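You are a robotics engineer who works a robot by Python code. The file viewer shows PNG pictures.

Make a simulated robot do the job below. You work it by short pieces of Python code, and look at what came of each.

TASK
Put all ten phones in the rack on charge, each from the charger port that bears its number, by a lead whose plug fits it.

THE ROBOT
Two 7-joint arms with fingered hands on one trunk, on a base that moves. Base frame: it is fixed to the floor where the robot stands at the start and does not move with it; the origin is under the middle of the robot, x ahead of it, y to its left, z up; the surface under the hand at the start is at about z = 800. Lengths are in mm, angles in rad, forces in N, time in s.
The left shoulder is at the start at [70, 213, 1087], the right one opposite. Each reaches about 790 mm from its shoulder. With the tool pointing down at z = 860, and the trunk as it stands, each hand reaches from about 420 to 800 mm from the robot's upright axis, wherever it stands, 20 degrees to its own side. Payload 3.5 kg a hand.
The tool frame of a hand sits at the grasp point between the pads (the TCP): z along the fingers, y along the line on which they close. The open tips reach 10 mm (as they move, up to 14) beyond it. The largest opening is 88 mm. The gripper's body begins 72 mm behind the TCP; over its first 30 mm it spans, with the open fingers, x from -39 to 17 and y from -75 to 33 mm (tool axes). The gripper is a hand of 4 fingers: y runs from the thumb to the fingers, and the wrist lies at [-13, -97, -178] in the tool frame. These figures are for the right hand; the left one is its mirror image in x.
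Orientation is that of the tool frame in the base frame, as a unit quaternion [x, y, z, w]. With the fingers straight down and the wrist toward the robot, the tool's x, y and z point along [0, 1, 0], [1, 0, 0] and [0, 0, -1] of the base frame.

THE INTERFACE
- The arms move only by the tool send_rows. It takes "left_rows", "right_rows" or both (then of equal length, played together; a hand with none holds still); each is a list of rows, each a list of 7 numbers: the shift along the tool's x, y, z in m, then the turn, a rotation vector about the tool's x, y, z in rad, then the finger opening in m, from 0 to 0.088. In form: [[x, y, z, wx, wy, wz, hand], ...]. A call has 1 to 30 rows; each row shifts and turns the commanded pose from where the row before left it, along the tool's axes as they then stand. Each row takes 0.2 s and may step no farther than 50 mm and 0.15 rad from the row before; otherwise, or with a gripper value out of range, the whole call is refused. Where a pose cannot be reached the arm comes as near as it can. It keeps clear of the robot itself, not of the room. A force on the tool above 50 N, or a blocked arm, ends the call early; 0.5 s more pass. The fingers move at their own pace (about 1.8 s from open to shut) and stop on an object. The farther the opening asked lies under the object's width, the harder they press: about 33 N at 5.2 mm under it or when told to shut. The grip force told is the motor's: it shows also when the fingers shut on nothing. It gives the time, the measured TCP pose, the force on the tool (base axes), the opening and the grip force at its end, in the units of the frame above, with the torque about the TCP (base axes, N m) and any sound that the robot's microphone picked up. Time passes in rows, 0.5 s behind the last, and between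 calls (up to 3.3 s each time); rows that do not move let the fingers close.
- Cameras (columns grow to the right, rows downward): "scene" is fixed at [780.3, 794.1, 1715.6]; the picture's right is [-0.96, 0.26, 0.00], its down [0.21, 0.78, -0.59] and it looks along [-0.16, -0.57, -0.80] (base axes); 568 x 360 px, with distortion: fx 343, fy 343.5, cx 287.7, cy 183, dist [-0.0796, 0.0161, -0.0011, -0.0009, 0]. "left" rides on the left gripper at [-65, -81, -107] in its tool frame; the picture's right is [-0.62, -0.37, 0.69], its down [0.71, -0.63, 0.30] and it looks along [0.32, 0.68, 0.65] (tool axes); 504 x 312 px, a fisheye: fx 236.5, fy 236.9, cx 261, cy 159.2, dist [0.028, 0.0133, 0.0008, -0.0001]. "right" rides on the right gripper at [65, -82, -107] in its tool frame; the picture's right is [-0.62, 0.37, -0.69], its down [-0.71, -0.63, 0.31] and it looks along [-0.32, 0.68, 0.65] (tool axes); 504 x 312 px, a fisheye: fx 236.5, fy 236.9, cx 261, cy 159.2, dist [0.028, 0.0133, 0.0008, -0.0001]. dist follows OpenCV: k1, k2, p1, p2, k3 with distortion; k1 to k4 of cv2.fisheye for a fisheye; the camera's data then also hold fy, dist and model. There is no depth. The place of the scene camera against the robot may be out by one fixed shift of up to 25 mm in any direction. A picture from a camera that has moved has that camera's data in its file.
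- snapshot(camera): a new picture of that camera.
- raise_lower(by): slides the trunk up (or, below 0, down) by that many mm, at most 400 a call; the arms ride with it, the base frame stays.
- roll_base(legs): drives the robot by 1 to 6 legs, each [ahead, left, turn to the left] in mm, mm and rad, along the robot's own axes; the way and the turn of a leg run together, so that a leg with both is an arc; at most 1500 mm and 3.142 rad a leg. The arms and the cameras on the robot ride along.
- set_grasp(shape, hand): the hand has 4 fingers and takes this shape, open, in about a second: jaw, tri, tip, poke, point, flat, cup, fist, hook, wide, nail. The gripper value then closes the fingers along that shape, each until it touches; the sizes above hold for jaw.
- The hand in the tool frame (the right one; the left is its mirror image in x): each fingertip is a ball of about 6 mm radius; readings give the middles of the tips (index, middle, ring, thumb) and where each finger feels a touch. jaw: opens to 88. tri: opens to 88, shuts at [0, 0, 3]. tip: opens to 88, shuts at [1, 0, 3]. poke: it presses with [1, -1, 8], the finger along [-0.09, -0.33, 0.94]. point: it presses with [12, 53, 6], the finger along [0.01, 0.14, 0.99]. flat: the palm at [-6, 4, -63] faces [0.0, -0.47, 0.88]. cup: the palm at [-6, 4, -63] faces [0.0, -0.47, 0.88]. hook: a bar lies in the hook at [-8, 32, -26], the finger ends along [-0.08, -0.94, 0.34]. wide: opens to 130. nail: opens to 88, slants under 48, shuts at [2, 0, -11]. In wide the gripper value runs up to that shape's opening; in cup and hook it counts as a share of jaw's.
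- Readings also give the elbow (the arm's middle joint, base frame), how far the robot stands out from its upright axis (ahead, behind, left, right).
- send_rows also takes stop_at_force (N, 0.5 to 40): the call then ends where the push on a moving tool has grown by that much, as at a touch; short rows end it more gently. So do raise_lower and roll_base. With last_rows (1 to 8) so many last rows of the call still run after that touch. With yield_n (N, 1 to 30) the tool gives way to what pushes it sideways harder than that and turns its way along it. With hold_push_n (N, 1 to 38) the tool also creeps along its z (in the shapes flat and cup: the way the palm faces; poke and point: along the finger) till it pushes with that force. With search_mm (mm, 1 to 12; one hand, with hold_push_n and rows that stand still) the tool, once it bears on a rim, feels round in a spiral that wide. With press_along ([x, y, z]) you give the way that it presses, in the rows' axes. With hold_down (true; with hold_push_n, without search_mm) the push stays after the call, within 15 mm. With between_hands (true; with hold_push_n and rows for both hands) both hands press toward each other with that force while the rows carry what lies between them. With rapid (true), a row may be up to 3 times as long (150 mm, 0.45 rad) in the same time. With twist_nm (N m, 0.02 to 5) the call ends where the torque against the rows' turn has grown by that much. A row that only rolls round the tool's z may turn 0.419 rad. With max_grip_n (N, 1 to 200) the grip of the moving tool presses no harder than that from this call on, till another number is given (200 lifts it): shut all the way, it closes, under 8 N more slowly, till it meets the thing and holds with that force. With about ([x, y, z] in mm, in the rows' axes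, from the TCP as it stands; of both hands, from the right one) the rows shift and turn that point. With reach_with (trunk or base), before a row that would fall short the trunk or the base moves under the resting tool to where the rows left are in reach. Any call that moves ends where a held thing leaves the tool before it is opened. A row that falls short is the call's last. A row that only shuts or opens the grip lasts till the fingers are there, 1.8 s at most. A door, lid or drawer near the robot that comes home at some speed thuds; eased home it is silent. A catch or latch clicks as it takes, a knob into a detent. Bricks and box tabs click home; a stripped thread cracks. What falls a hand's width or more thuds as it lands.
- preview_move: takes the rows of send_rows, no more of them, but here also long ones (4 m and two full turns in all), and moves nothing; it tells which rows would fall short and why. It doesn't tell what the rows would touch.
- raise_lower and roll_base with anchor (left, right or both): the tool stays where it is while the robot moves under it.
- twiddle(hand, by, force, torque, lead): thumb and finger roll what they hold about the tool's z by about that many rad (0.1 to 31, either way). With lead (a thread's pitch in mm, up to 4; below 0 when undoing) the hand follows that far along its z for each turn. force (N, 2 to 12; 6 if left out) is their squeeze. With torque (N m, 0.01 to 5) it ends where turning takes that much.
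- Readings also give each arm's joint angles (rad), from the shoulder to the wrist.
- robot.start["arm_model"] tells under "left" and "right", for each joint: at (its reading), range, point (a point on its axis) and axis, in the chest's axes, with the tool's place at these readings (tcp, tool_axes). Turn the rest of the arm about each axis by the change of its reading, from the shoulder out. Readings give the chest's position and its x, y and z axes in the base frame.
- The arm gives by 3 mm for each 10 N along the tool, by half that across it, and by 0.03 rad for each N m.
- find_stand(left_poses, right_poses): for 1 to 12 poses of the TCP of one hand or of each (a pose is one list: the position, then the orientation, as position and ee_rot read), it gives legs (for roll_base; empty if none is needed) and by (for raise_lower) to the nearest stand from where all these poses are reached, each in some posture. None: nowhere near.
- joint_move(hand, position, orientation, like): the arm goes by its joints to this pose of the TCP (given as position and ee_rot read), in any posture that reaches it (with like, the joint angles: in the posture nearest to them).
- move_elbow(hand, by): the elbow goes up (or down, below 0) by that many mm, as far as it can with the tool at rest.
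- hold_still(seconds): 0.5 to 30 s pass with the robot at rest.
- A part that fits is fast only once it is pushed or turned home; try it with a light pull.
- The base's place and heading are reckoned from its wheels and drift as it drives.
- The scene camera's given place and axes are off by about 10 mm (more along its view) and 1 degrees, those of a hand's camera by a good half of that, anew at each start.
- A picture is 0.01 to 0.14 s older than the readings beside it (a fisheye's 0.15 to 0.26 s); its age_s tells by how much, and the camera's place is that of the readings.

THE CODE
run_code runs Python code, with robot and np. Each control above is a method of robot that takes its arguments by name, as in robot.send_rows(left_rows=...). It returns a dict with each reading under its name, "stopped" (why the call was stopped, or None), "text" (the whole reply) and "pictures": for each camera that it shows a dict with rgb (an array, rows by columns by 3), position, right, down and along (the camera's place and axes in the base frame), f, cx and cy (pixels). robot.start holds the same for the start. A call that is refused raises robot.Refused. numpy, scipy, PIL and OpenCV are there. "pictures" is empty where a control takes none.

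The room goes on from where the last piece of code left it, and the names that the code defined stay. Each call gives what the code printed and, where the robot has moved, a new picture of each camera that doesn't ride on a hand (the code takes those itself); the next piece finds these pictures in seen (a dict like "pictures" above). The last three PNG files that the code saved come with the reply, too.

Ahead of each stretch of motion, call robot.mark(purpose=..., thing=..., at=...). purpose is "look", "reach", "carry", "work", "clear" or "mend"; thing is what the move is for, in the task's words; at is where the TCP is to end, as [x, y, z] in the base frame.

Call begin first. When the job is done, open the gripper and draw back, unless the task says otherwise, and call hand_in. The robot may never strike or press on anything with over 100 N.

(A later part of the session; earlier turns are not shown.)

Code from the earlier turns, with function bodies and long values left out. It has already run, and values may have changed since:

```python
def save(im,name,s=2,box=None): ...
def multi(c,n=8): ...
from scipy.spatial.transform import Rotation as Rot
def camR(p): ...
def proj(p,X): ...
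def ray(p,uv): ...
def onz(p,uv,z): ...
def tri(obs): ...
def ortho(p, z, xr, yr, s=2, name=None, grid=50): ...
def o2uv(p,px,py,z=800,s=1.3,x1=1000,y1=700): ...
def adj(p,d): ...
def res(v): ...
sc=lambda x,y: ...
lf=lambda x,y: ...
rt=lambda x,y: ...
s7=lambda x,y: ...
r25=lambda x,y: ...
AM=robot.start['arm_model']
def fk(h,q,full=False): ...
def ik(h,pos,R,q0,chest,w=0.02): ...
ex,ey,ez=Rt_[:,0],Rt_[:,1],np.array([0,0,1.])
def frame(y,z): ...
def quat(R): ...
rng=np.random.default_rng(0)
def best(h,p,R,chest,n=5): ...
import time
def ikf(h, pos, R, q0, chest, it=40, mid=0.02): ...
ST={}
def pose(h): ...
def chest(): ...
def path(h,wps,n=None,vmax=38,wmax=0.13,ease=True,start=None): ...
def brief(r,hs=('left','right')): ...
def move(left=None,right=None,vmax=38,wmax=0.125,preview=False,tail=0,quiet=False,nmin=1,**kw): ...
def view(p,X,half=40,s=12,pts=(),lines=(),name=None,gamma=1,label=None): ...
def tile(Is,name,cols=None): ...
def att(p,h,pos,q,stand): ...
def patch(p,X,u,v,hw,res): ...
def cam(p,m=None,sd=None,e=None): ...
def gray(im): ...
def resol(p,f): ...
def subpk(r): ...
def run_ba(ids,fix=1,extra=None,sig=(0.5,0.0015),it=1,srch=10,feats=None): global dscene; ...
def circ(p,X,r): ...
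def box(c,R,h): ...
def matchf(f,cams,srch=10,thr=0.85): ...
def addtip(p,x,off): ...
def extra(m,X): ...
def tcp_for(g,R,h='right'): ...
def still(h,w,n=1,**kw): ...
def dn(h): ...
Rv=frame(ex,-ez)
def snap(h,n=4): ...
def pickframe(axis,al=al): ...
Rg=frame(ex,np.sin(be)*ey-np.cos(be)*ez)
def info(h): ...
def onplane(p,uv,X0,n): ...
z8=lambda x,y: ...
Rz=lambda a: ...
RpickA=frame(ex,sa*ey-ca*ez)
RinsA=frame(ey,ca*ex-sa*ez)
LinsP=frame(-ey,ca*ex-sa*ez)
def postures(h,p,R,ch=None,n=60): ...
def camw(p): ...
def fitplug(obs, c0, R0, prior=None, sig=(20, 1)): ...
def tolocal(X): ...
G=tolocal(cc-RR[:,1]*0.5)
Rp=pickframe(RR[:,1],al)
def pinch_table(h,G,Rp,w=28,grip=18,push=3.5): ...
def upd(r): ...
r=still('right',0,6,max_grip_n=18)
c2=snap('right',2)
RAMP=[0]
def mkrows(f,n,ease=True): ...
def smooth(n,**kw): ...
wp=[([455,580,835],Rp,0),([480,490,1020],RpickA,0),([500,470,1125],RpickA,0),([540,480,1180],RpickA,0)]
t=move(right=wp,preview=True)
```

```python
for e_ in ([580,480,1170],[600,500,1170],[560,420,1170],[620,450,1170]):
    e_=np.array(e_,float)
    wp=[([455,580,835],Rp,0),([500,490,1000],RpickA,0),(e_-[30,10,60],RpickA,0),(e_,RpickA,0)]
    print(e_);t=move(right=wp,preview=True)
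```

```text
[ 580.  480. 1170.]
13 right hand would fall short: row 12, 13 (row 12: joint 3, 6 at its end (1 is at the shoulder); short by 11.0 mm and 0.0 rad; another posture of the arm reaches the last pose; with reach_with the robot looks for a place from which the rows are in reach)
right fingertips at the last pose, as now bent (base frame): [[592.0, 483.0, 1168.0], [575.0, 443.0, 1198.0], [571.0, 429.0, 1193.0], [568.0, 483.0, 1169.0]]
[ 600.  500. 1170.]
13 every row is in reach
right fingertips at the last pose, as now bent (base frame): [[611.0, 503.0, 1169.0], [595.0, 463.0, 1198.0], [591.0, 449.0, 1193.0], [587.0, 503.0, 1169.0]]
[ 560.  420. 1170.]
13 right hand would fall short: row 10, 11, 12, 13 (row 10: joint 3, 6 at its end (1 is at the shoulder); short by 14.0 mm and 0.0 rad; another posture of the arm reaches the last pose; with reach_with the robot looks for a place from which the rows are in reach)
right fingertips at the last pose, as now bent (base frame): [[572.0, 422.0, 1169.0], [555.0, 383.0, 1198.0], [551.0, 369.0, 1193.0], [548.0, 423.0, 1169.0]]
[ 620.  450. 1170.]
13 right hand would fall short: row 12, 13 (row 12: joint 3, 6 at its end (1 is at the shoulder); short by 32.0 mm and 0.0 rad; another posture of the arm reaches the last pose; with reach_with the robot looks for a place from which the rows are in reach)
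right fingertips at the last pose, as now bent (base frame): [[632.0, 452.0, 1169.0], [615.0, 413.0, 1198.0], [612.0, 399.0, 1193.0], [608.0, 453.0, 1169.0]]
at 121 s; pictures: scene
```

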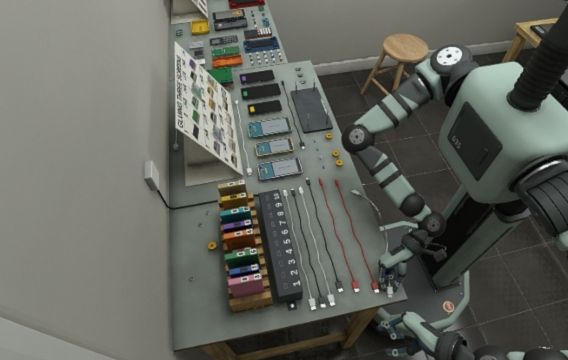

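```python
def Rtilt(deg): a=np.radians(deg);return frame(ex,np.sin(a)*ey-np.cos(a)*ez)
for e_,dg in (([560,500,1165],70),([540,500,1165],80),([580,500,1165],80)):
    e_=np.array(e_,float)
    wp=[([455,580,835],Rp,0),([490,500,1000],Rtilt(55),0),(e_-[30,5,60],Rtilt(dg-5),0),(e_,Rtilt(dg),0)]
    print(e_,dg);t=move(right=wp,preview=True)
o=postures('right',np.array([560,500,1165.]),Rtilt(75),n=40);print()
o=postures('right',np.array([722,460,880.]),RinsA,n=40)
```

```text
[ 560.  500. 1165.] 70
12 every row is in reach
right fingertips at the last pose, as now bent (base frame): [[571.0, 503.0, 1165.0], [554.0, 455.0, 1174.0], [551.0, 445.0, 1163.0], [547.0, 503.0, 1165.0]]
[ 540.  500. 1165.] 80
12 every row is in reach
right fingertips at the last pose, as now bent (base frame): [[552.0, 503.0, 1166.0], [535.0, 454.0, 1166.0], [531.0, 445.0, 1153.0], [528.0, 503.0, 1166.0]]
[ 580.  500. 1165.] 80
12 every row is in reach
right fingertips at the last pose, as now bent (base frame): [[591.0, 503.0, 1166.0], [574.0, 454.0, 1166.0], [571.0, 446.0, 1153.0], [567.0, 503.0, 1166.0]]
[1.16 0.41 2.36 2.24 1.04 0.76 0.11] m 0.21 elb [ 454.   91. 1078.] w1 [ 461.  261. 1223.] w2 [ 456.  329. 1199.]
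[1.58 0.6  1.84 2.25 0.63 0.69 0.25] m 0.26 elb [ 449.   45. 1179.] w1 [ 455.  263. 1228.] w2 [ 456.  329. 1199.]
[2.09 0.57 1.22 2.26 0.21 0.65 0.41] m 0.25 elb [ 423.   52. 1293.] w1 [ 451.  266. 1234.] w2 [ 456.  329. 1199.]
[ 2.57  0.23  0.62  2.26 -0.32  0.66  0.62] m 0.25 elb [ 368.  137. 1401.] w1 [ 448.  271. 1241.] w2 [ 456.  329. 1199.]
[ 2.8  -0.26  0.2   2.25 -0.86  0.72  0.82] m 0.14 elb [ 312.  270. 1427.] w1 [ 447.  278. 1249.] w2 [ 456.  329. 1199.]

[0.76 0.16 2.38 1.43 0.65 0.69 2.97] m 0.04 elb [408. 162. 971.] w1 [ 578.  299. 1019.] w2 [ 599.  368. 1013.]
[ 1.28  0.33  1.55  1.46  0.39  0.43 -2.65] m 0.35 elb [ 466.  120. 1087.] w1 [ 580.  308. 1048.] w2 [ 599.  368. 1013.]
[ 1.47  0.3   1.25  1.47  0.26  0.38 -2.42] m 0.58 elb [ 478.  129. 1133.] w1 [ 579.  312. 1054.] w2 [ 599.  368. 1013.]
[ 1.72  0.16  0.84  1.48  0.04  0.34 -2.1 ] m 0.56 elb [ 484.  165. 1194.] w1 [ 578.  318. 1060.] w2 [ 599.  368. 1013.]
[ 1.99 -0.38  0.07  1.46 -0.41  0.44 -1.38] m 0.02 elb [ 451.  300. 1254.] w1 [ 578.  334. 1073.] w2 [ 599.  368. 1013.]
at 121 s; pictures: scene
```

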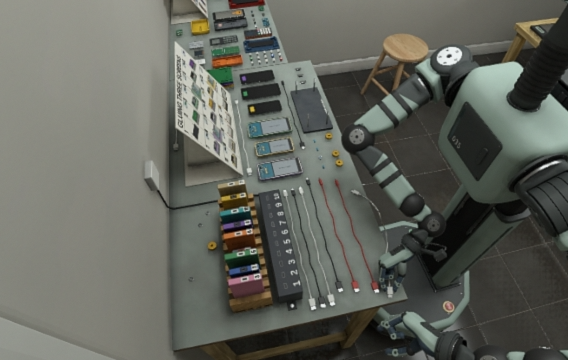

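```python
e_=np.array([555,495,1165.])
wp=[([455,580,835],Rp,0),([485,500,1000],Rtilt(55),0),(e_-[25,5,60],Rtilt(68),0),(e_,Rtilt(72),0)]
smooth(28,right=wp);info('right')
c3=snap('right',1);view(cam(c3),(246,200),35,10,gamma=0.7,name='a.png')
s_=multi('scene',1);save(s_,'b.png',5,(290,130,450,320))
```

```text
t 126.2 stopped=None
 right p=[485.8, 500.5, 1003.8] F=[0.0, -0.5, 0.2] T=[0.01, 0.0, 0.03] w=11.2 g=8.0 q=[ 0.04 -0.12  2.3   2.43 -0.57  1.42 -2.55]
 right_touch: [[1.7, 6.7, 3.2], -, -, [0.4, -8.2, 1.6]]
 right hand out of reach, approached as far as the arm can: row 16 (row 16: the arm would meet the robot's body; short by 15.0 mm and 0.035 rad)
 right joints allow a turn about the tool's z of: [0.0, 0.0]
  err right [ -69.2    5.5 -161.2] [-16.9   0.4  -0.2]
  tips [[0.5, 11.6, 3.1], [0.2, -12.5, 3.3]] mid [ 485.5  503.3 1002.3] touch [[1.7, 6.7, 3.2], None, None, [0.4, -8.2, 1.6]]
at 127 s; pictures: scene, a.png, b.png
```

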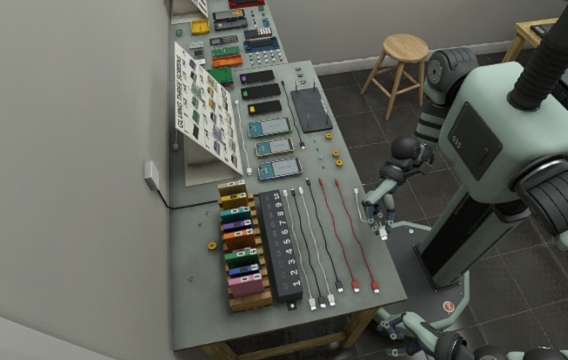

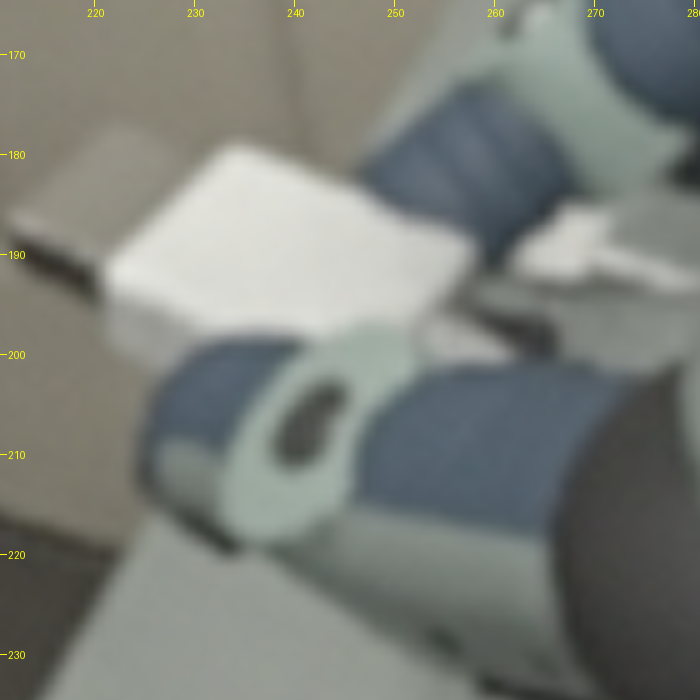

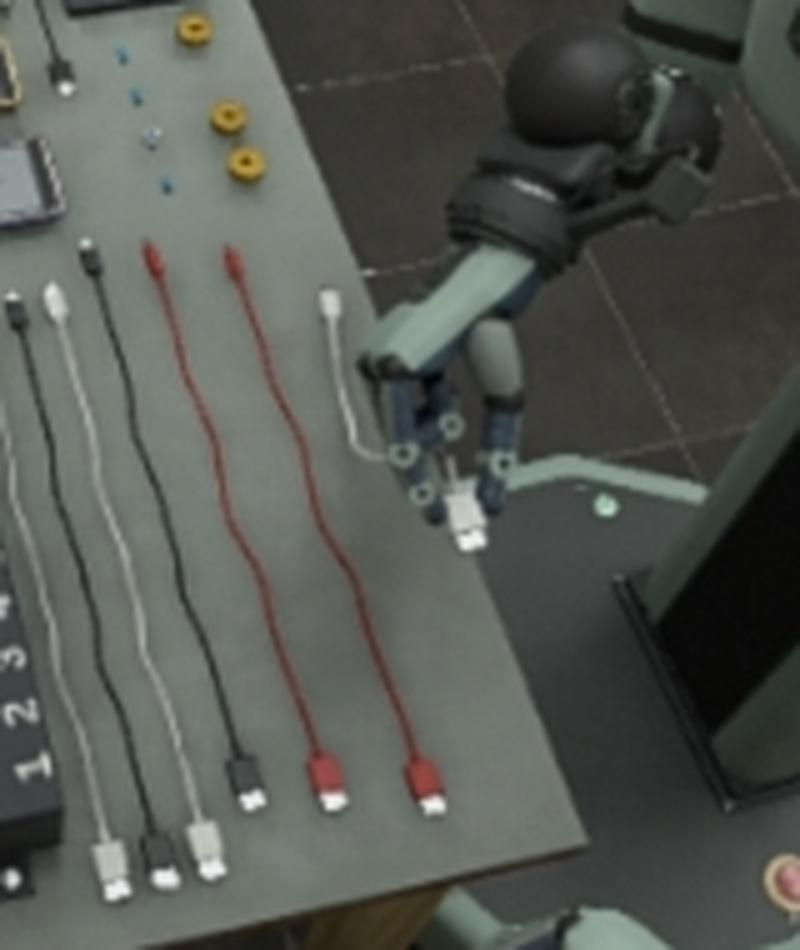

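```python
print(ST['right_elbow'])
p,R=pose('right');o=postures('right',p,R,n=40)
r=upd(robot.move_elbow(hand='right',by=330));brief(r,['right']);print(ST['right_elbow'])
```

```text
[222.7, 245.3, 879.2]
[-0.13 -0.28  2.5   2.42 -0.05  1.4  -2.36] m 0.06 elb [178. 286. 891.] w1 [ 334.  342. 1041.] w2 [ 382.  352. 1095.]
[ 0.17 -0.06  2.17  2.41 -0.91  1.41 -2.7 ] m 0.10 elb [256. 230. 885.] w1 [ 324.  361. 1052.] w2 [ 382.  352. 1095.]
[1.26 0.38 1.8  2.4  1.15 1.08 0.36] m 0.11 elb [ 464.  104. 1091.] w1 [ 407.  312. 1150.] w2 [ 382.  352. 1095.]
[1.58 0.38 1.47 2.41 0.88 1.06 0.46] m 0.10 elb [ 476.  105. 1170.] w1 [ 404.  316. 1153.] w2 [ 382.  352. 1095.]
[2.07 0.19 0.99 2.42 0.43 1.03 0.63] m 0.10 elb [ 458.  158. 1297.] w1 [ 398.  323. 1159.] w2 [ 382.  352. 1095.]
[ 2.35 -0.07  0.72  2.42  0.09  1.02  0.76] m 0.10 elb [ 415.  228. 1361.] w1 [ 393.  329. 1162.] w2 [ 382.  352. 1095.]
[ 2.56 -0.36  0.54  2.42 -0.22  1.03  0.89] m 0.04 elb [ 360.  306. 1384.] w1 [ 389.  335. 1165.] w2 [ 382.  352. 1095.]
t 128.3 stopped=None
 right p=[485.4, 500.3, 1001.8] F=[0.7, 0.1, -0.1] T=[0.0, -0.02, -0.01] w=10.8 g=7.9 q=[ 0.45  0.05  1.92  2.4  -1.44  1.44 -2.83]
 right_touch: [[1.1, 7.3, 3.3], -, -, [1.6, -8.5, 2.1]]
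 right hand out of reach, approached as far as the arm can: row 1
[330.3, 203.8, 905.3]
at 128 s; pictures: scene
```

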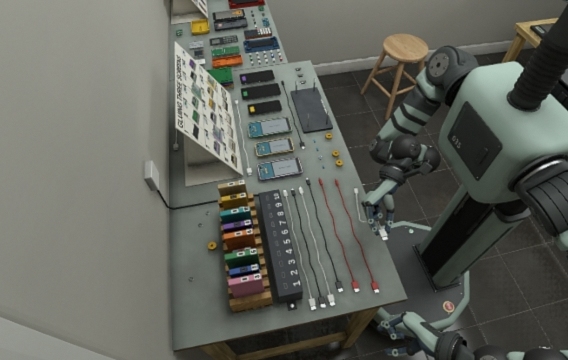

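```python
def simj(h,q1,n=10):
    q0=np.array(ST[h+'_joint angles']);ch=chest()
    for u in np.linspace(0,1,n+1):
        p,R,pts=fk(h,q0+(q1-q0)*u,True);p=ch[1]@p+ch[0];R=ch[1]@R
        print(p.round(),'z',R[:,2].round(2),'y',R[:,1].round(2),'elb',(ch[1]@pts[3]+ch[0]).round())
for T,R in (([555,495,1165.],Rtilt(72)),([520,480,1000.],Rtilt(55))):
    q,e,m=ikf('right',T,R,np.array([2.09,0.57,1.22,2.26,0.21,0.65,0.41]),chest());print(q,e,m);simj('right',q,8)
```

```text
[2.122 0.579 1.255 2.285 0.322 0.631 0.471] 3.9748440341549186e-13 0.2280225997582619
[ 484.  500. 1004.] z [ 0.04  0.82 -0.57] y [ 1.   -0.04  0.01] elb [329. 202. 909.]
[ 509.  513. 1064.] z [ 0.18  0.86 -0.48] y [ 0.98 -0.12  0.16] elb [379. 183. 942.]
[ 513.  531. 1119.] z [ 0.24  0.91 -0.35] y [ 0.95 -0.14  0.29] elb [420. 164. 984.]
[ 501.  550. 1159.] z [ 0.2   0.95 -0.23] y [ 0.92 -0.11  0.37] elb [ 451.  145. 1035.]
[ 486.  566. 1178.] z [ 0.1   0.98 -0.18] y [ 0.91 -0.02  0.41] elb [ 469.  126. 1090.]
[ 478.  572. 1178.] z [-0.    0.98 -0.19] y [0.92 0.08 0.39] elb [ 475.  106. 1148.]
[ 488.  563. 1169.] z [-0.07  0.97 -0.23] y [0.94 0.14 0.31] elb [ 468.   88. 1204.]
[ 515.  539. 1161.] z [-0.06  0.96 -0.28] y [0.98 0.11 0.16] elb [ 449.   69. 1256.]
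[ 555.  495. 1165.] z [ 0.04  0.95 -0.31] y [ 1.   -0.04  0.  ] elb [ 419.   51. 1301.]
[1.877 0.455 1.049 2.355 0.267 0.91  0.183] 2.794271802011816e-11 0.15780587442660465
[ 484.  500. 1004.] z [ 0.04  0.82 -0.57] y [ 1.   -0.04  0.01] elb [329. 202. 909.]
[ 490.  521. 1048.] z [ 0.11  0.85 -0.52] y [ 0.99 -0.06  0.12] elb [371. 188. 935.]
[ 482.  544. 1081.] z [ 0.14  0.88 -0.45] y [ 0.97 -0.05  0.22] elb [408. 173. 969.]
[ 466.  564. 1097.] z [ 0.12  0.91 -0.4 ] y [0.96 0.   0.28] elb [ 438.  159. 1009.]
[ 451.  576. 1094.] z [ 0.06  0.92 -0.38] y [0.95 0.07 0.3 ] elb [ 459.  144. 1053.]
[ 445.  576. 1074.] z [-0.01  0.91 -0.4 ] y [0.95 0.13 0.28] elb [ 473.  128. 1100.]
[ 454.  562. 1046.] z [-0.05  0.89 -0.46] y [0.97 0.15 0.2 ] elb [ 477.  113. 1148.]
[ 480.  530. 1018.] z [-0.04  0.85 -0.52] y [0.99 0.1  0.1 ] elb [ 472.   98. 1196.]
[ 520.  480. 1000.] z [ 0.03  0.82 -0.57] y [ 1.   -0.04  0.  ] elb [ 459.   82. 1241.]
at 128 s; pictures: none, as the robot has not moved
```

```python
T=[555,495,1165.];q,e,m=ikf('right',T,Rtilt(72),np.array([2.09,0.57,1.22,2.26,0.21,0.65,0.41]),chest())
r=upd(robot.joint_move(hand='right',position=T,orientation=quat(Rtilt(72)),like=q.tolist()));brief(r,['right']);info('right')
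robot.mark(purpose='reach',thing='white lead, phone plug',at=[555,460,840])
t=move(left=([490,540,900],LinsP,34),preview=True)
print(ST['left_joint angles'])
c3=snap('right',1);view(cam(c3),(246,200),35,10,gamma=0.7,name='a.png')
s_=multi('scene',1);save(s_,'b.png',5,(290,130,450,320))
```

```text
Traceback (most recent call last):
  File "code52", line 3, in <module>
    r=upd(robot.joint_move(hand='right',position=T,orientation=quat(Rtilt(72)),like=q.tolist()));brief(r,['right']);info('right')
          ~~~~~~~~~~~~~~~~^^^^^^^^^^^^^^^^^^^^^^^^^^^^^^^^^^^^^^^^^^^^^^^^^^^^^^^^^^^^^^^^^^^^^
Refused: it found no way there; nothing moved
at 128 s; pictures: scene
```

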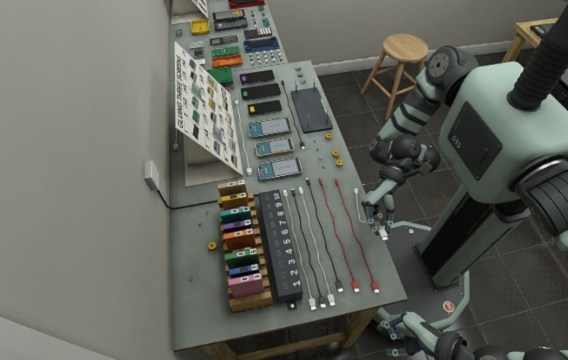

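```python
for T,R in (([560,520,1000.],Rtilt(50)),([560,520,930.],Rtilt(44))):
    o=postures('right',np.array(T),R,n=50);print()
    move(right=(T,R,0),preview=True)
```

```text
[ 1.1   0.32  2.03  2.09  1.07  0.94 -0.11] m 0.39 elb [ 454.  120. 1052.] w1 [ 476.  322. 1144.] w2 [ 457.  380. 1105.]
[1.44 0.38 1.66 2.11 0.84 0.85 0.09] m 0.41 elb [ 474.  106. 1136.] w1 [ 470.  328. 1154.] w2 [ 457.  380. 1105.]
[1.93 0.26 1.12 2.13 0.48 0.76 0.38] m 0.39 elb [ 469.  137. 1261.] w1 [ 461.  338. 1164.] w2 [ 457.  380. 1105.]
[ 2.37 -0.13  0.63  2.14  0.02  0.71  0.73] m 0.27 elb [ 410.  244. 1363.] w1 [ 451.  350. 1170.] w2 [ 457.  380. 1105.]

4 right hand would fall short: row 2, 3, 4 (row 2: the arm would meet the robot's body; short by 10.0 mm and 0.0 rad; another posture of the arm reaches the last pose; with reach_with the robot looks for a place from which the rows are in reach)
right fingertips at the last pose, as now bent (base frame): [[573.0, 521.0, 998.0], [557.0, 477.0, 1026.0], [555.0, 464.0, 1020.0], [550.0, 522.0, 1000.0]]
[ 0.63  0.21  2.28  2.01  0.87  1.13 -0.81] m 0.29 elb [380. 148. 946.] w1 [ 472.  321. 1054.] w2 [ 458.  392. 1049.]
[ 1.01  0.34  1.89  2.01  0.81  1.01 -0.39] m 0.50 elb [ 439.  115. 1025.] w1 [ 477.  329. 1080.] w2 [ 458.  392. 1049.]
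[ 1.45  0.33  1.42  2.02  0.64  0.89 -0.03] m 0.49 elb [ 477.  120. 1131.] w1 [ 473.  341. 1099.] w2 [ 458.  392. 1049.]
[1.94 0.07 0.88 2.04 0.34 0.79 0.41] m 0.47 elb [ 474.  191. 1261.] w1 [ 463.  358. 1113.] w2 [ 458.  392. 1049.]
[ 2.28 -0.36  0.5   2.04  0.01  0.76  0.82] m 0.04 elb [ 413.  306. 1328.] w1 [ 452.  375. 1119.] w2 [ 458.  392. 1049.]

5 right hand would fall short: row 2, 3, 4, 5 (row 2: the arm would meet the robot's body; short by 23.0 mm and 0.035 rad; another posture of the arm reaches the last pose; with reach_with the robot looks for a place from which the rows are in reach)
right fingertips at the last pose, as now bent (base frame): [[572.0, 521.0, 928.0], [557.0, 480.0, 961.0], [555.0, 466.0, 955.0], [549.0, 522.0, 930.0]]
at 128 s; pictures: scene
```

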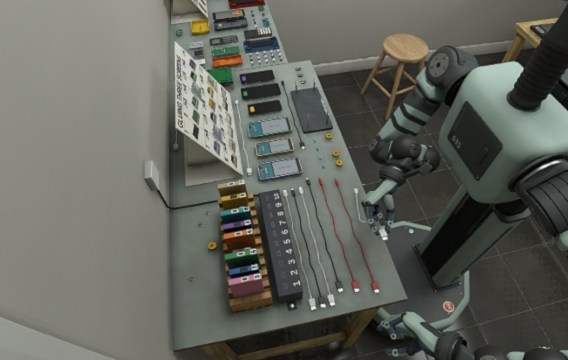

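```python
def jm(h,T,R,q0,quiet=False):
    q,e,m=ikf(h,T,R,np.array(q0,float),chest())
    try:
        r=upd(robot.joint_move(hand=h,position=[float(x) for x in T],orientation=quat(R),like=q.tolist()))
        if not quiet: brief(r,[h])
        return True
    except robot.Refused as e_: print('refused',T,q.round(2),e_);return False
for T,R,q0 in (([560,520,1020.],Rtilt(55),[1.9,.26,1.12,2.13,.48,.76,.38]),([560,520,1000.],Rtilt(50),[1.44,.38,1.66,2.11,.84,.85,.09]),([540,520,950.],Rtilt(44),[1.45,.33,1.42,2.02,.64,.89,-.03])):
    if jm('right',T,R,q0): break
info('right')
```

```text
refused [560, 520, 1020.0] [1.91 0.33 1.13 2.16 0.39 0.77 0.32] it found no way there; nothing moved
refused [560, 520, 1000.0] [1.44 0.38 1.66 2.11 0.84 0.85 0.09] it found no way there; nothing moved
refused [540, 520, 950.0] [1.47 0.3  1.49 2.1  0.85 0.93 0.16] it found no way there; nothing moved
  tips [[-0.1, 12.1, 3.1], [0.9, -10.9, 2.2]] mid [ 486.1  502.7 1000.6] touch [[1.1, 7.3, 3.3], None, None, [1.6, -8.5, 2.1]]
at 128 s; pictures: scene
```

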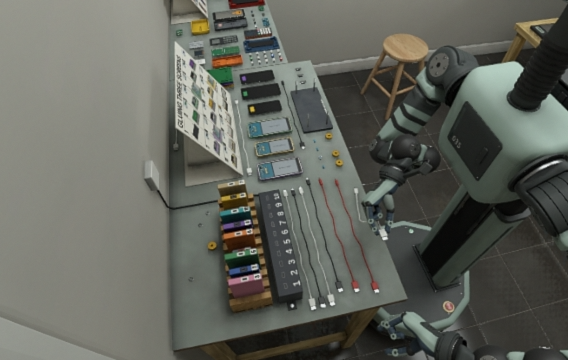

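```python
p,R=pose('right')
def pv(h,wp,**kw):
    import io,contextlib
    with contextlib.redirect_stdout(io.StringIO()): t=move(**{h:wp},preview=True,**kw)
    return t.split('\n')[0][:170]
for n,T,RR_ in (('down',p+[0,0,-80],R),('left',p+[0,60,0],R),('fwd',p+[60,0,0],R),('back',p+[-30,0,0],R),('up',p+[0,0,60],R),('tilt+',p,Rtilt(80)),('tilt-',p,Rtilt(30)),('yaw+',p,Rz(.4)@R),('yaw-',p,Rz(-.4)@R),('pitch+',p,Rot.from_rotvec(ey*.4).as_matrix()@R),('pitch-',p,Rot.from_rotvec(-ey*.4).as_matrix()@R),('pick',[460,575,850],Rp)):
    print(n,pv('right',(T,RR_,0)))
```

```text
down right hand would fall short: row 1, 2, 3, 4 (row 1: the arm would meet the robot's body; short by 5.0 mm and 0.0 rad; another posture of the arm reaches the last pose; wi
left every row is in reach
fwd right hand would fall short: row 1, 2 (row 1: joint 5, 7 at its end (1 is at the shoulder); short by 17.0 mm and 0.0 rad; another posture of the arm reaches the last pose
back every row is in reach
up every row is in reach
tilt+ right hand would fall short: row 2, 3, 4 (row 2: joint 5, 7 at its end (1 is at the shoulder); short by 2.0 mm and 0.087 rad; another posture of the arm reaches the last 
tilt- every row is in reach
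yaw+ right hand would fall short: row 2, 3, 4 (row 2: joint 5, 7 at its end (1 is at the shoulder); short by 2.0 mm and 0.105 rad; another posture of the arm reaches the last 
yaw- every row is in reach
pitch+ every row is in reach
pitch- right hand would fall short: row 2, 3, 4, 5 (row 2: joint 7 at its end (1 is at the shoulder); short by 0.0 mm and 0.087 rad; another posture of the arm reaches the last 
pick every row is in reach
at 128 s; pictures: scene
```

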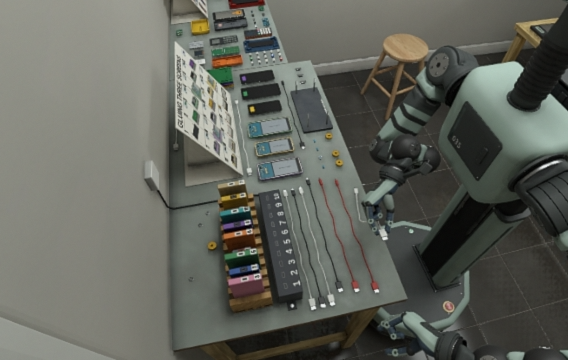

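```python
def jac(h,q):
    m=AM[h];ax=np.array(m['axis']);ax/=np.linalg.norm(ax,axis=1)[:,None];pt=np.array(m['point']);at=np.array(m['at'])
    Rs=Rot.from_rotvec(ax*(q-at)[:,None]).as_matrix();Rc=np.eye(3);t=np.zeros(3);A=np.zeros((7,3));Pn=np.zeros((7,3))
    for i in range(7):
        A[i]=Rc@ax[i];Pn[i]=Rc@pt[i]+t;t=t+Rc@(pt[i]-Rs[i]@pt[i]);Rc=Rc@Rs[i]
    x=Rc@np.array(m['tcp'])+t
    return np.vstack([np.cross(A,x-Pn).T/300,A.T])
def trace(h,T,R,q0,n=40,step=0.15):
    ch=chest();q,e,m=ikf(h,T,R,q0,ch,mid=0.0);out=[q];d0=None
    for i in range(n):
        d=np.linalg.svd(jac(h,q))[2][-1]
        if d0 is None: d=d*np.sign(d[6])
        else: d=d*np.sign(d@d0)
        d0=d;q,e,m=ikf(h,T,R,q+d*step,ch,it=4,mid=0.0);out.append(q)
        if e>1: break
    return np.array(out)
q0=np.array(ST['right_joint angles'])
for T,R in (([485,540,980],Rz(-.2)@Rtilt(35)),([480,540,940],Rtilt(40)),([475,560,900],Rp)):
    o=trace('right',np.array(T,float),R,q0);print(T,len(o),'q5 min',o[:,4].min().round(2),'q6 max',o[:,5].max().round(2),o[0].round(2),o[-1].round(2),pv('right',(T,R,0)))
```

```text
[485, 540, 980] 20 q5 min -0.96 q6 max 1.96 [ 1.16  0.03  1.43  2.16 -0.96  1.91 -1.67] [ 0.22 -0.38  2.49  2.14  1.25  1.96 -0.97] every row is in reach
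[480, 540, 940] 24 q5 min -1.27 q6 max 1.57 [ 0.79  0.09  1.53  2.16 -1.27  1.54 -2.3 ] [ 0.26 -0.22  2.54  2.15  1.45  1.57 -0.78] every row is in reach
[475, 560, 900] 2 q5 min -1.45 q6 max 0.92 [ 0.06 -0.28  1.87  1.98 -1.45  0.91 -2.98] [ 0.09 -0.27  1.86  1.98 -1.45  0.92 -2.98] every row is in reach
at 128 s; pictures: scene
```

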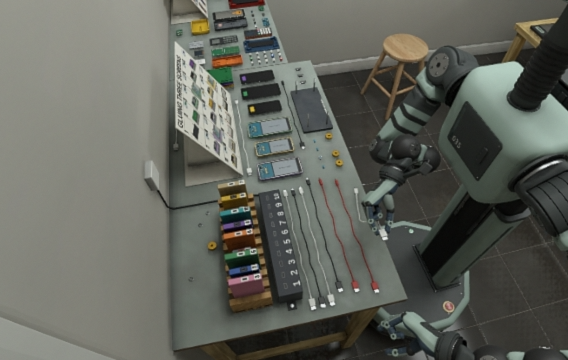

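```python
robot.mark(purpose='mend',thing='white lead',at=[555,495,1165])
move(right=([485,540,980],Rz(-.2)@Rtilt(38),0))
T=[555,495,1165.];q,e,m=ikf('right',T,Rtilt(72),np.array([2.09,0.57,1.22,2.26,0.21,0.65,0.41]),chest());simj('right',q,6)
ok=jm('right',T,Rtilt(72),q);info('right')
c3=snap('right',1);view(cam(c3),(246,200),35,10,gamma=0.7,name='a.png')
s_=multi('scene',1);save(s_,'b.png',5,(290,130,450,320))
```

```text
t 129.8 stopped=None
 right p=[485.4, 538.9, 981.4] F=[-0.1, -0.1, 0.3] T=[-0.02, 0.03, -0.02] w=11.8 g=7.8 q=[ 1.13  0.06  1.45  2.2  -0.87  1.86 -1.57]
 right_touch: [[1.0, 8.2, 3.0], -, -, [0.2, -8.0, 2.4]]
 right joints allow a turn about the tool's z of: [0.175, -0.524]
  err right [ 0.4 -1.1  1.4] [-0.1 -0.1 -0.3]
[484. 537. 983.] z [ 0.15  0.6  -0.79] y [ 0.97 -0.24  0.  ] elb [ 458.  198. 1041.]
[ 526.  544. 1041.] z [ 0.34  0.72 -0.6 ] y [ 0.94 -0.29  0.18] elb [ 475.  173. 1086.]
[ 543.  551. 1093.] z [ 0.36  0.83 -0.42] y [ 0.92 -0.26  0.28] elb [ 483.  147. 1133.]
[ 545.  553. 1130.] z [ 0.28  0.91 -0.3 ] y [ 0.93 -0.18  0.32] elb [ 480.  122. 1180.]
[ 544.  547. 1150.] z [ 0.16  0.95 -0.26] y [ 0.96 -0.09  0.28] elb [ 468.   98. 1225.]
[ 546.  528. 1160.] z [ 0.07  0.96 -0.28] y [ 0.98 -0.02  0.17] elb [ 447.   74. 1266.]
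[ 555.  495. 1165.] z [ 0.04  0.95 -0.31] y [ 1.   -0.04  0.  ] elb [ 419.   51. 1300.]
refused [555, 495, 1165.0] [2.1  0.59 1.29 2.28 0.35 0.63 0.47] it found no way there; nothing moved
  tips [[1.1, 11.3, 3.2], [0.0, -11.7, 2.0]] mid [485.7 540.9 979.7] touch [[1.0, 8.2, 3.0], None, None, [0.2, -8.0, 2.4]]
at 130 s; pictures: scene, a.png, b.png
```

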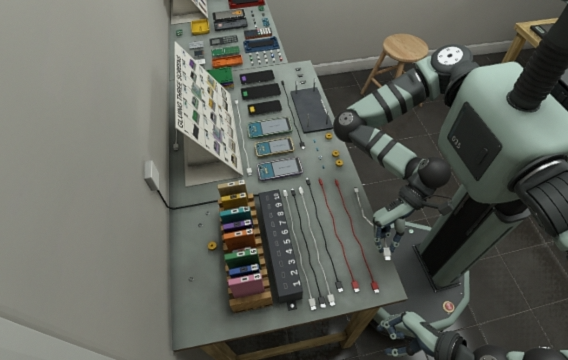

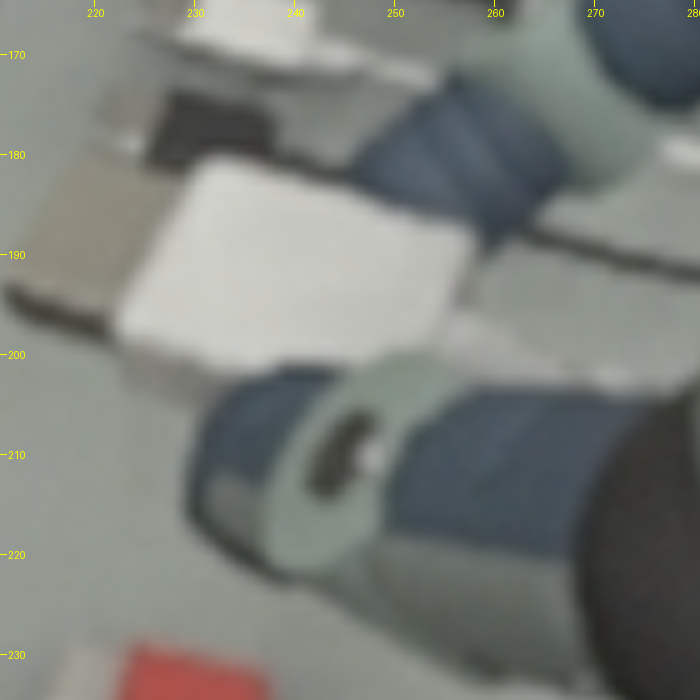

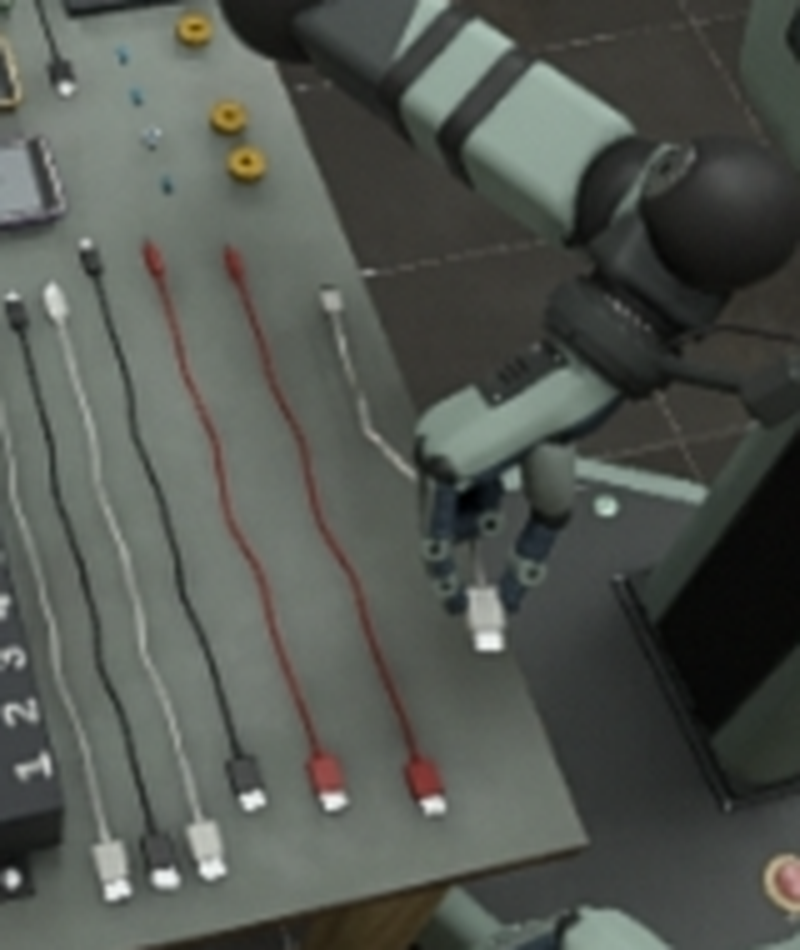

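```python
def follow(h,wps,q0=None,n=20):
    f,L=path(h,wps);q=np.array(ST[h+'_joint angles']) if q0 is None else q0;ch=chest();out=[]
    for u in np.linspace(0,1,n+1):
        p,R,w=f(u);q,e,m=ikf(h,p,R,q,ch,it=8,mid=0.02);out.append(np.r_[q,e])
    return np.array(out)
for T,R in (([560,520,980],Rtilt(38)),([560,520,980],Rz(.25)@Rtilt(38)),([600,520,1000],Rtilt(44)),([560,500,1000],Rz(.4)@Rtilt(44))):
    o=follow('right',[(T,R,0)]);q=o[-1,:7];print(T,o[-1].round(2),pv('right',(T,R,0),nmin=10))
    tr=trace('right',np.array(T,float),R,q);print('   ',len(tr),'q1 max',tr[:,0].max().round(2),'q5 max',tr[:,4].max().round(2),tr[-1].round(2))
```

```text
[560, 520, 980] [ 0.46 -0.12  2.23  2.05 -0.76  1.58 -2.61  0.  ] every row is in reach
    10 q1 max 0.46 q5 max 0.32 [ 0.3  -0.24  2.55  2.07  0.32  1.56 -1.96]
[560, 520, 980] [ 0.21 -0.38  2.55  2.02 -0.43  1.61 -2.98 37.49] right hand would fall short: row 7, 8, 9, 10 (row 7: the arm would meet the robot's body; short by 3.0 mm and 0.017 rad; another posture of the arm reaches the last pose;
    2 q1 max 0.21 q5 max -0.38 [ 0.2  -0.38  2.55  2.02 -0.38  1.61 -2.98]
[600, 520, 1000] [ 0.33 -0.38  2.55  1.97 -0.53  1.48 -2.78 11.34] right hand would fall short: row 8, 9, 10 (row 8: the arm would meet the robot's body; short by 11.0 mm and 0.017 rad; another posture of the arm reaches the last pose; w
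    2 q1 max 0.34 q5 max -0.5 [ 0.33 -0.38  2.55  1.97 -0.5   1.48 -2.76]
[560, 500, 1000] [  0.15  -0.38   2.55   2.06  -0.44   1.76  -2.98 111.67] right hand would fall short: row 6, 7, 8, 9, 10 (row 6: the arm would meet the robot's body; short by 6.0 mm and 0.035 rad; another posture of the arm reaches the last po
    2 q1 max 0.15 q5 max -0.39 [ 0.13 -0.38  2.55  2.07 -0.39  1.77 -2.98]
at 130 s; pictures: scene
```

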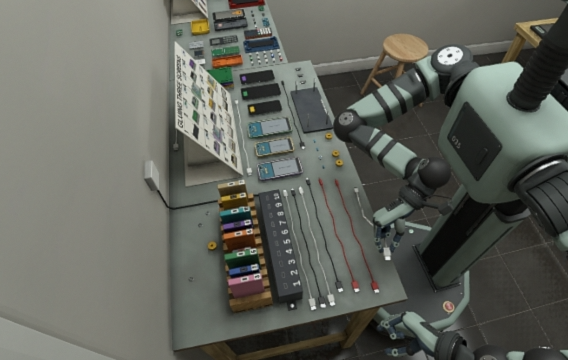

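```python
def follow2(h,start,wps,q0,n=30,ch=None,mid=0.02):
    f,L=path(h,wps,start=start);q=np.array(q0,float);ch=ch or chest();out=[]
    for u in np.linspace(0,1,n+1):
        p,R,w=f(u);q,e,m=ikf(h,p,R,q,ch,it=8,mid=mid);out.append(np.r_[q,e])
    return np.array(out)
o=follow2('right',(np.array([453,584,809.3]),Rp),[([455,580,835],Rp,0),([485,500,1000],Rtilt(55),0)],[1.09,-0.06,1.08,1.84,0.03,1.49,-0.26]);print(o[::5].round(2))
ch1=(np.array([0,402,1167.]),np.eye(3))
a46=np.radians(46);Rp46=frame(ex,-np.sin(a46)*ey-np.cos(a46)*ez);Ri46=frame(ex,np.cos(a46)*ey-np.sin(a46)*ez)
o=follow2('right',(np.array([444,231,833.]),Rp46),[([455,255,850],Rv,0),([470,290,865],Ri46,0)],[1.84,-0.41,0.49,1.81,1.34,0.19,0.37],ch=ch1);print(o[-1].round(2),'seen 1.84 .82 .46 2.06 -.32 .38 -.53')
o=follow2('right',(np.array([485.4,500.3,1001.8]),Rtilt(55)),[([485,540,980],Rz(-.2)@Rtilt(38),0)],[0.45,0.05,1.92,2.4,-1.44,1.44,-2.83]);print(o[-1].round(2),'seen 1.13 .06 1.45 2.2 -.87 1.86 -1.57')
o=follow2('right',(np.array([623,90,980.]),Rg),[([490,440,960],Rtilt(34.4),0),([464,546,875],Rp,0)],[2.71,1.05,0.08,1.97,0.26,-0.1,-0.61]);print(o[-1].round(2),'seen 1.7 -.42 1.06 2.04 1.47 .99 1.55')
p,R=pose('right');tr=trace('right',p,R,np.array(ST['right_joint angles']))
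for q in tr: print(q.round(2),(fk('right',q,True)[2][3]+chest()[0]).round())
```

```text
[[ 1.08 -0.06  1.09  1.83  0.04  1.48 -0.27  0.  ]
 [ 1.08  0.02  1.2   1.95  0.07  1.52 -0.35  0.  ]
 [ 1.12  0.12  1.26  2.07  0.09  1.48 -0.39  0.  ]
 [ 1.11  0.23  1.36  2.18  0.11  1.43 -0.47  0.  ]
 [ 0.96  0.35  1.58  2.28  0.17  1.37 -0.65  0.  ]
 [ 0.41  0.26  2.19  2.35  0.43  1.33 -1.08  0.  ]
 [-0.09 -0.23  2.43  2.42 -0.28  1.4  -2.49  0.  ]]
[ 1.8   0.86  0.55  2.06 -0.26  0.39 -0.56  0.  ] seen 1.84 .82 .46 2.06 -.32 .38 -.53
[ 1.06  0.07  1.51  2.19 -0.77  1.84 -1.56  0.  ] seen 1.13 .06 1.45 2.2 -.87 1.86 -1.57
[ 1.72 -0.38  0.99  2.    1.45  0.97  1.81 73.95] seen 1.7 -.42 1.06 2.04 1.47 .99 1.55
[ 1.12  0.06  1.45  2.19 -0.87  1.86 -1.59] [ 457.  199. 1039.]
[ 1.06  0.07  1.51  2.2  -0.75  1.84 -1.55] [ 449.  195. 1025.]
[ 1.    0.08  1.58  2.2  -0.64  1.83 -1.52] [ 441.  193. 1011.]
[ 0.95  0.08  1.64  2.21 -0.52  1.83 -1.48] [433. 192. 998.]
[ 0.89  0.08  1.7   2.21 -0.4   1.82 -1.44] [424. 192. 986.]
[ 0.83  0.08  1.77  2.21 -0.29  1.82 -1.4 ] [414. 194. 975.]
[ 0.78  0.07  1.83  2.21 -0.17  1.81 -1.36] [404. 196. 964.]
[ 0.72  0.05  1.89  2.21 -0.05  1.81 -1.32] [394. 200. 954.]
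[ 0.67  0.03  1.95  2.21  0.07  1.81 -1.28] [384. 205. 945.]
[ 0.62  0.01  2.01  2.21  0.19  1.81 -1.24] [373. 212. 937.]
[ 0.57 -0.02  2.07  2.21  0.31  1.82 -1.2 ] [362. 219. 930.]
[ 0.52 -0.05  2.13  2.21  0.43  1.82 -1.17] [351. 228. 923.]
[ 0.48 -0.09  2.18  2.2   0.55  1.83 -1.13] [340. 237. 918.]
[ 0.43 -0.13  2.24  2.2   0.67  1.84 -1.09] [329. 248. 914.]
[ 0.39 -0.17  2.29  2.19  0.79  1.85 -1.05] [318. 260. 912.]
[ 0.35 -0.22  2.34  2.19  0.91  1.86 -1.01] [307. 273. 910.]
[ 0.31 -0.27  2.39  2.18  1.03  1.87 -0.98] [296. 286. 910.]
[ 0.27 -0.32  2.44  2.17  1.14  1.89 -0.95] [285. 300. 912.]
[ 0.23 -0.38  2.49  2.16  1.26  1.91 -0.92] [274. 314. 915.]
[ 0.21 -0.38  2.52  2.16  1.32  1.92 -0.91] [269. 314. 913.]
at 130 s; pictures: none, as the robot has not moved
```

```python
def track(h,start,wps,q0,ch=None,n=None,vmax=20,wmax=0.07):
    f,L=path(h,wps,start=start,vmax=vmax,wmax=wmax);n=n or int(L)+2;q=np.array(q0,float);ch=ch or chest();out=[]
    for u in np.linspace(0,1,n+1):
        p,R,w=f(u);q,e,m=ikf(h,p,R,q,ch,it=3,mid=0.0);out.append(np.r_[q,e,m])
        if e>8: break
    return np.array(out)
st=pose('right');q0=np.array(ST['right_joint angles']);res=[]
t0=time.time()
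while time.time()-t0<60:
    T1=np.array([rng.uniform(450,620),rng.uniform(440,600),rng.uniform(860,1020)])
    R1=Rot.from_rotvec(rng.normal(0,.3,3)).as_matrix()@Rtilt(45)
    T2=np.array([rng.uniform(520,620),rng.uniform(440,560),rng.uniform(880,1050)])
    R2=Rot.from_rotvec(rng.normal(0,.3,3)).as_matrix()@Rtilt(55)
    o=track('right',st,[(T1,R1,0),(T2,R2,0)],q0)
    if o[:,7].max()<3 and o[-1,5]<1.1 and o[-1,4]>0: res.append((o[:,8].min(),len(o),T1,R1,T2,R2,o[-1],np.abs(np.diff(o[:,:7],axis=0)).max()))
res.sort(key=lambda r:r[1]-40*min(r[0],.25)+20*r[7]);print(len(res))
for r_ in res[:8]: print(round(r_[0],2),r_[1],round(r_[7],2),r_[2].round(),np.degrees(Rot.from_matrix(r_[3]@Rtilt(45).T).as_rotvec()).round(),r_[4].round(),np.degrees(Rot.from_matrix(r_[5]@Rtilt(55).T).as_rotvec()).round(),r_[6].round(2))
```

```text
99
0.15 14 0.17 [493. 557. 886.] [  1.  -0. -13.] [596. 508. 941.] [-17. -17.   1.] [ 0.62  0.3   2.1   2.02  0.08  1.09 -1.63  0.01  0.47]
0.15 14 0.2 [538. 518. 908.] [ -2. -12.  -2.] [527. 494. 894.] [ -4. -25.  19.] [ 0.56  0.6   1.92  2.05  0.01  0.43 -1.62  0.    0.47]
0.15 14 0.27 [487. 567. 977.] [  9.  -4. -17.] [603. 493. 925.] [-0. -0. -9.] [ 0.41  0.25  2.35  1.99  0.26  0.99 -1.32  0.04  0.21]
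0.15 17 0.15 [459. 595. 873.] [-1. -3.  5.] [ 558.  552. 1001.] [14. -6.  1.] [ 0.34  0.12  2.39  2.07  0.29  0.83 -1.36  0.01  0.18]
0.15 17 0.15 [565. 477. 943.] [ 18. -14.  -6.] [614. 509. 924.] [ -3. -19.  18.] [ 1.06  0.53  1.63  1.79  0.06  0.34 -1.11  0.    0.72]
0.15 15 0.27 [551. 583. 864.] [ 17. -12.  -6.] [578. 555. 947.] [ 4. 10.  1.] [ 0.97  0.32  1.93  1.88  0.62  0.77 -0.39  0.05  0.63]
0.15 15 0.29 [460. 533. 903.] [  0. -11.   9.] [564. 494. 939.] [14.  0. 14.] [ 0.92  0.65  1.74  1.95  0.13  0.29 -0.75  0.    0.56]
0.06 14 0.17 [530. 596. 897.] [-14. -10.   9.] [599. 542. 882.] [ -4. -14.  -1.] [ 0.11 -0.07  2.5   1.79  0.05  0.68 -2.17  0.01  0.06]
at 130 s; pictures: none, as the robot has not moved
```

```python
for wps in ([([500,550,900],Rz(-.15)@Rtilt(46),0),([560,510,930],Rtilt(55),0)],[([520,520,905],Rz(-.15)@Rtilt(50),0),([560,500,930],Rtilt(58),0)]):
    o=track('right',st,wps,q0);tr=trace('right',np.array(wps[-1][0],float),wps[-1][1],o[-1,:7]);print(o[::2].round(2),tr[:,0].max(),tr[:,4].max())
```

```text
[[ 1.12  0.06  1.45  2.19 -0.87  1.86 -1.59  0.    0.15]
 [ 1.05  0.11  1.39  2.15 -0.9   1.67 -1.58  0.02  0.33]
 [ 0.91  0.15  1.39  2.09 -0.92  1.48 -1.64  0.1   0.42]
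 [ 0.57  0.21  1.72  2.08 -0.67  1.25 -1.78  0.62  0.44]
 [ 0.22  0.12  2.29  2.1   0.02  1.13 -1.72  0.2   0.27]
 [ 0.18  0.03  2.55  2.07  0.61  1.01 -1.46 63.75  0.02]] 2.1964198286105154 0.5742380601671039
[[ 1.12  0.06  1.45  2.19 -0.87  1.86 -1.59  0.    0.15]
 [ 1.02  0.16  1.41  2.18 -0.92  1.63 -1.62  0.06  0.33]
 [ 0.74  0.23  1.57  2.15 -0.91  1.37 -1.82  1.11  0.37]
 [ 0.3   0.23  2.08  2.13 -0.32  1.13 -1.79  0.19  0.38]
 [ 0.17  0.13  2.5   2.1   0.39  1.   -1.49  0.1   0.06]] 2.1400610106512534 0.5632239367189295
at 130 s; pictures: none, as the robot has not moved
```

```python
wps=[([520,520,905],Rz(-.15)@Rtilt(50),0),([540,510,915],Rz(-.07)@Rtilt(54),0)]
o=track('right',st,wps,q0);print(o[-1].round(2));tr=trace('right',np.array(wps[-1][0],float),wps[-1][1],o[-1,:7]);print(tr[:,0].max(),tr[:,4].max())
move(right=wps,vmax=25)
r=upd(robot.move_elbow(hand='right',by=1230-ST['right_elbow'][2]));brief(r,['right']);print(ST['right_elbow'])
o=track('right',pose('right'),[([545,495,1100],Rtilt(68),0),([555,495,1165],Rtilt(72),0)],ST['right_joint angles']);print(o[::3].round(2))
```

```text
[ 0.19  0.18  2.36  2.12  0.14  1.04 -1.6   0.2   0.21]
2.1681122357308182 0.1431167912667884
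t 131.6 stopped=None
 right p=[540.9, 510.0, 912.5] F=[0.4, 0.1, 0.6] T=[0.0, -0.01, -0.01] w=10.1 g=8.2 q=[ 0.2   0.18  2.36  2.12  0.16  1.04 -1.58]
 right_touch: [[0.7, 7.6, 2.5], -, -, [1.1, -8.0, 3.0]]
 right joints allow a turn about the tool's z of: [0.698, -3.84]
  err right [ 0.9  0.  -2.5] [0.1 0.  0.3]
t 134.8 stopped=None
 right p=[539.8, 510.4, 913.3] F=[-0.4, 0.3, 0.0] T=[-0.01, 0.01, 0.0] w=12.0 g=8.0 q=[ 1.85  0.09  0.7   2.13 -0.13  1.03  0.19]
 right_touch: [[1.2, 6.5, 3.6], -, -, [0.3, -8.5, 1.7]]
[482.6, 180.6, 1229.7]
[[ 1.84  0.09  0.7   2.12 -0.13  1.03  0.19  0.    0.4 ]
 [ 1.96  0.18  0.75  2.21 -0.12  0.97  0.21  0.01  0.3 ]
 [ 2.08  0.27  0.8   2.27 -0.09  0.89  0.28  0.01  0.24]
 [ 2.21  0.36  0.84  2.31 -0.05  0.8   0.36  0.    0.2 ]
 [ 2.33  0.42  0.89  2.31  0.01  0.69  0.49  0.    0.2 ]]
at 135 s; pictures: scene
```

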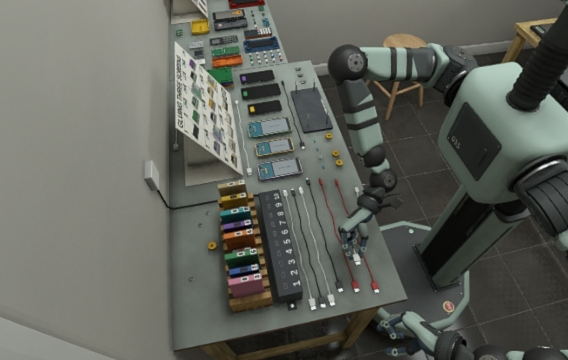

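```python
robot.mark(purpose='carry',thing='white lead',at=[555,495,1165])
smooth(26,right=[([530,470,1090],Rtilt(66),0),([555,490,1165],Rtilt(72),0)]);info('right')
o=track('left',pose('left'),[([510,530,880],LinsP,34),([555,460,840],LinsP,34),([700,500,1100],LinsP,34),([815,517,985],LinsP,34)],ST['left_joint angles']);print(o[::5].round(2))
c3=snap('right',1);view(cam(c3),(246,200),35,10,gamma=0.7,name='a.png')
s_=multi('scene',1);save(s_,'b.png',5,(290,130,450,320))
```

```text
t 140.3 stopped=None
 right p=[556.5, 490.4, 1165.5] F=[-0.3, 0.7, -0.3] T=[-0.03, 0.02, -0.02] w=10.4 g=7.9 q=[2.46 0.44 0.86 2.3  0.   0.6  0.58]
 right_touch: [[1.2, 6.6, 4.0], -, -, [0.9, -9.0, 3.3]]
 right joints allow a turn about the tool's z of: [3.665, -4.189]
  err right [1.5 0.4 0.5] [-0.3  0.2  0.2]
  tips [[0.6, 10.9, 2.5], [-0.6, -12.8, 2.8]] mid [ 555.6  493.  1164.7] touch [[1.2, 6.6, 4.0], None, None, [0.9, -9.0, 3.3]]
[[ 2.52  1.77  0.71  2.08  0.81 -0.32 -2.96  0.    0.04]
 [ 2.47  1.66  0.43  2.32  0.47 -0.02 -2.88  0.05  0.12]
 [ 2.    1.15  0.38  2.43 -0.21  0.36 -2.91  0.01  0.08]
 [ 1.67  0.75  0.6   2.25 -0.38  0.57 -2.81  0.01  0.19]
 [ 1.9   0.71  0.66  2.2  -0.13  0.47 -2.5   0.    0.31]
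 [ 2.17  0.73  0.71  2.12  0.08  0.23 -2.26  0.    0.39]
 [ 2.33  0.71  0.77  1.93  0.2  -0.05 -2.13  0.    0.58]
 [ 2.18  0.62  0.77  1.65  0.12 -0.18 -2.19  0.    0.79]
 [ 1.89  0.48  0.78  1.24 -0.01 -0.31 -2.25  0.01  0.75]]
at 142 s; pictures: scene, a.png, b.png
```

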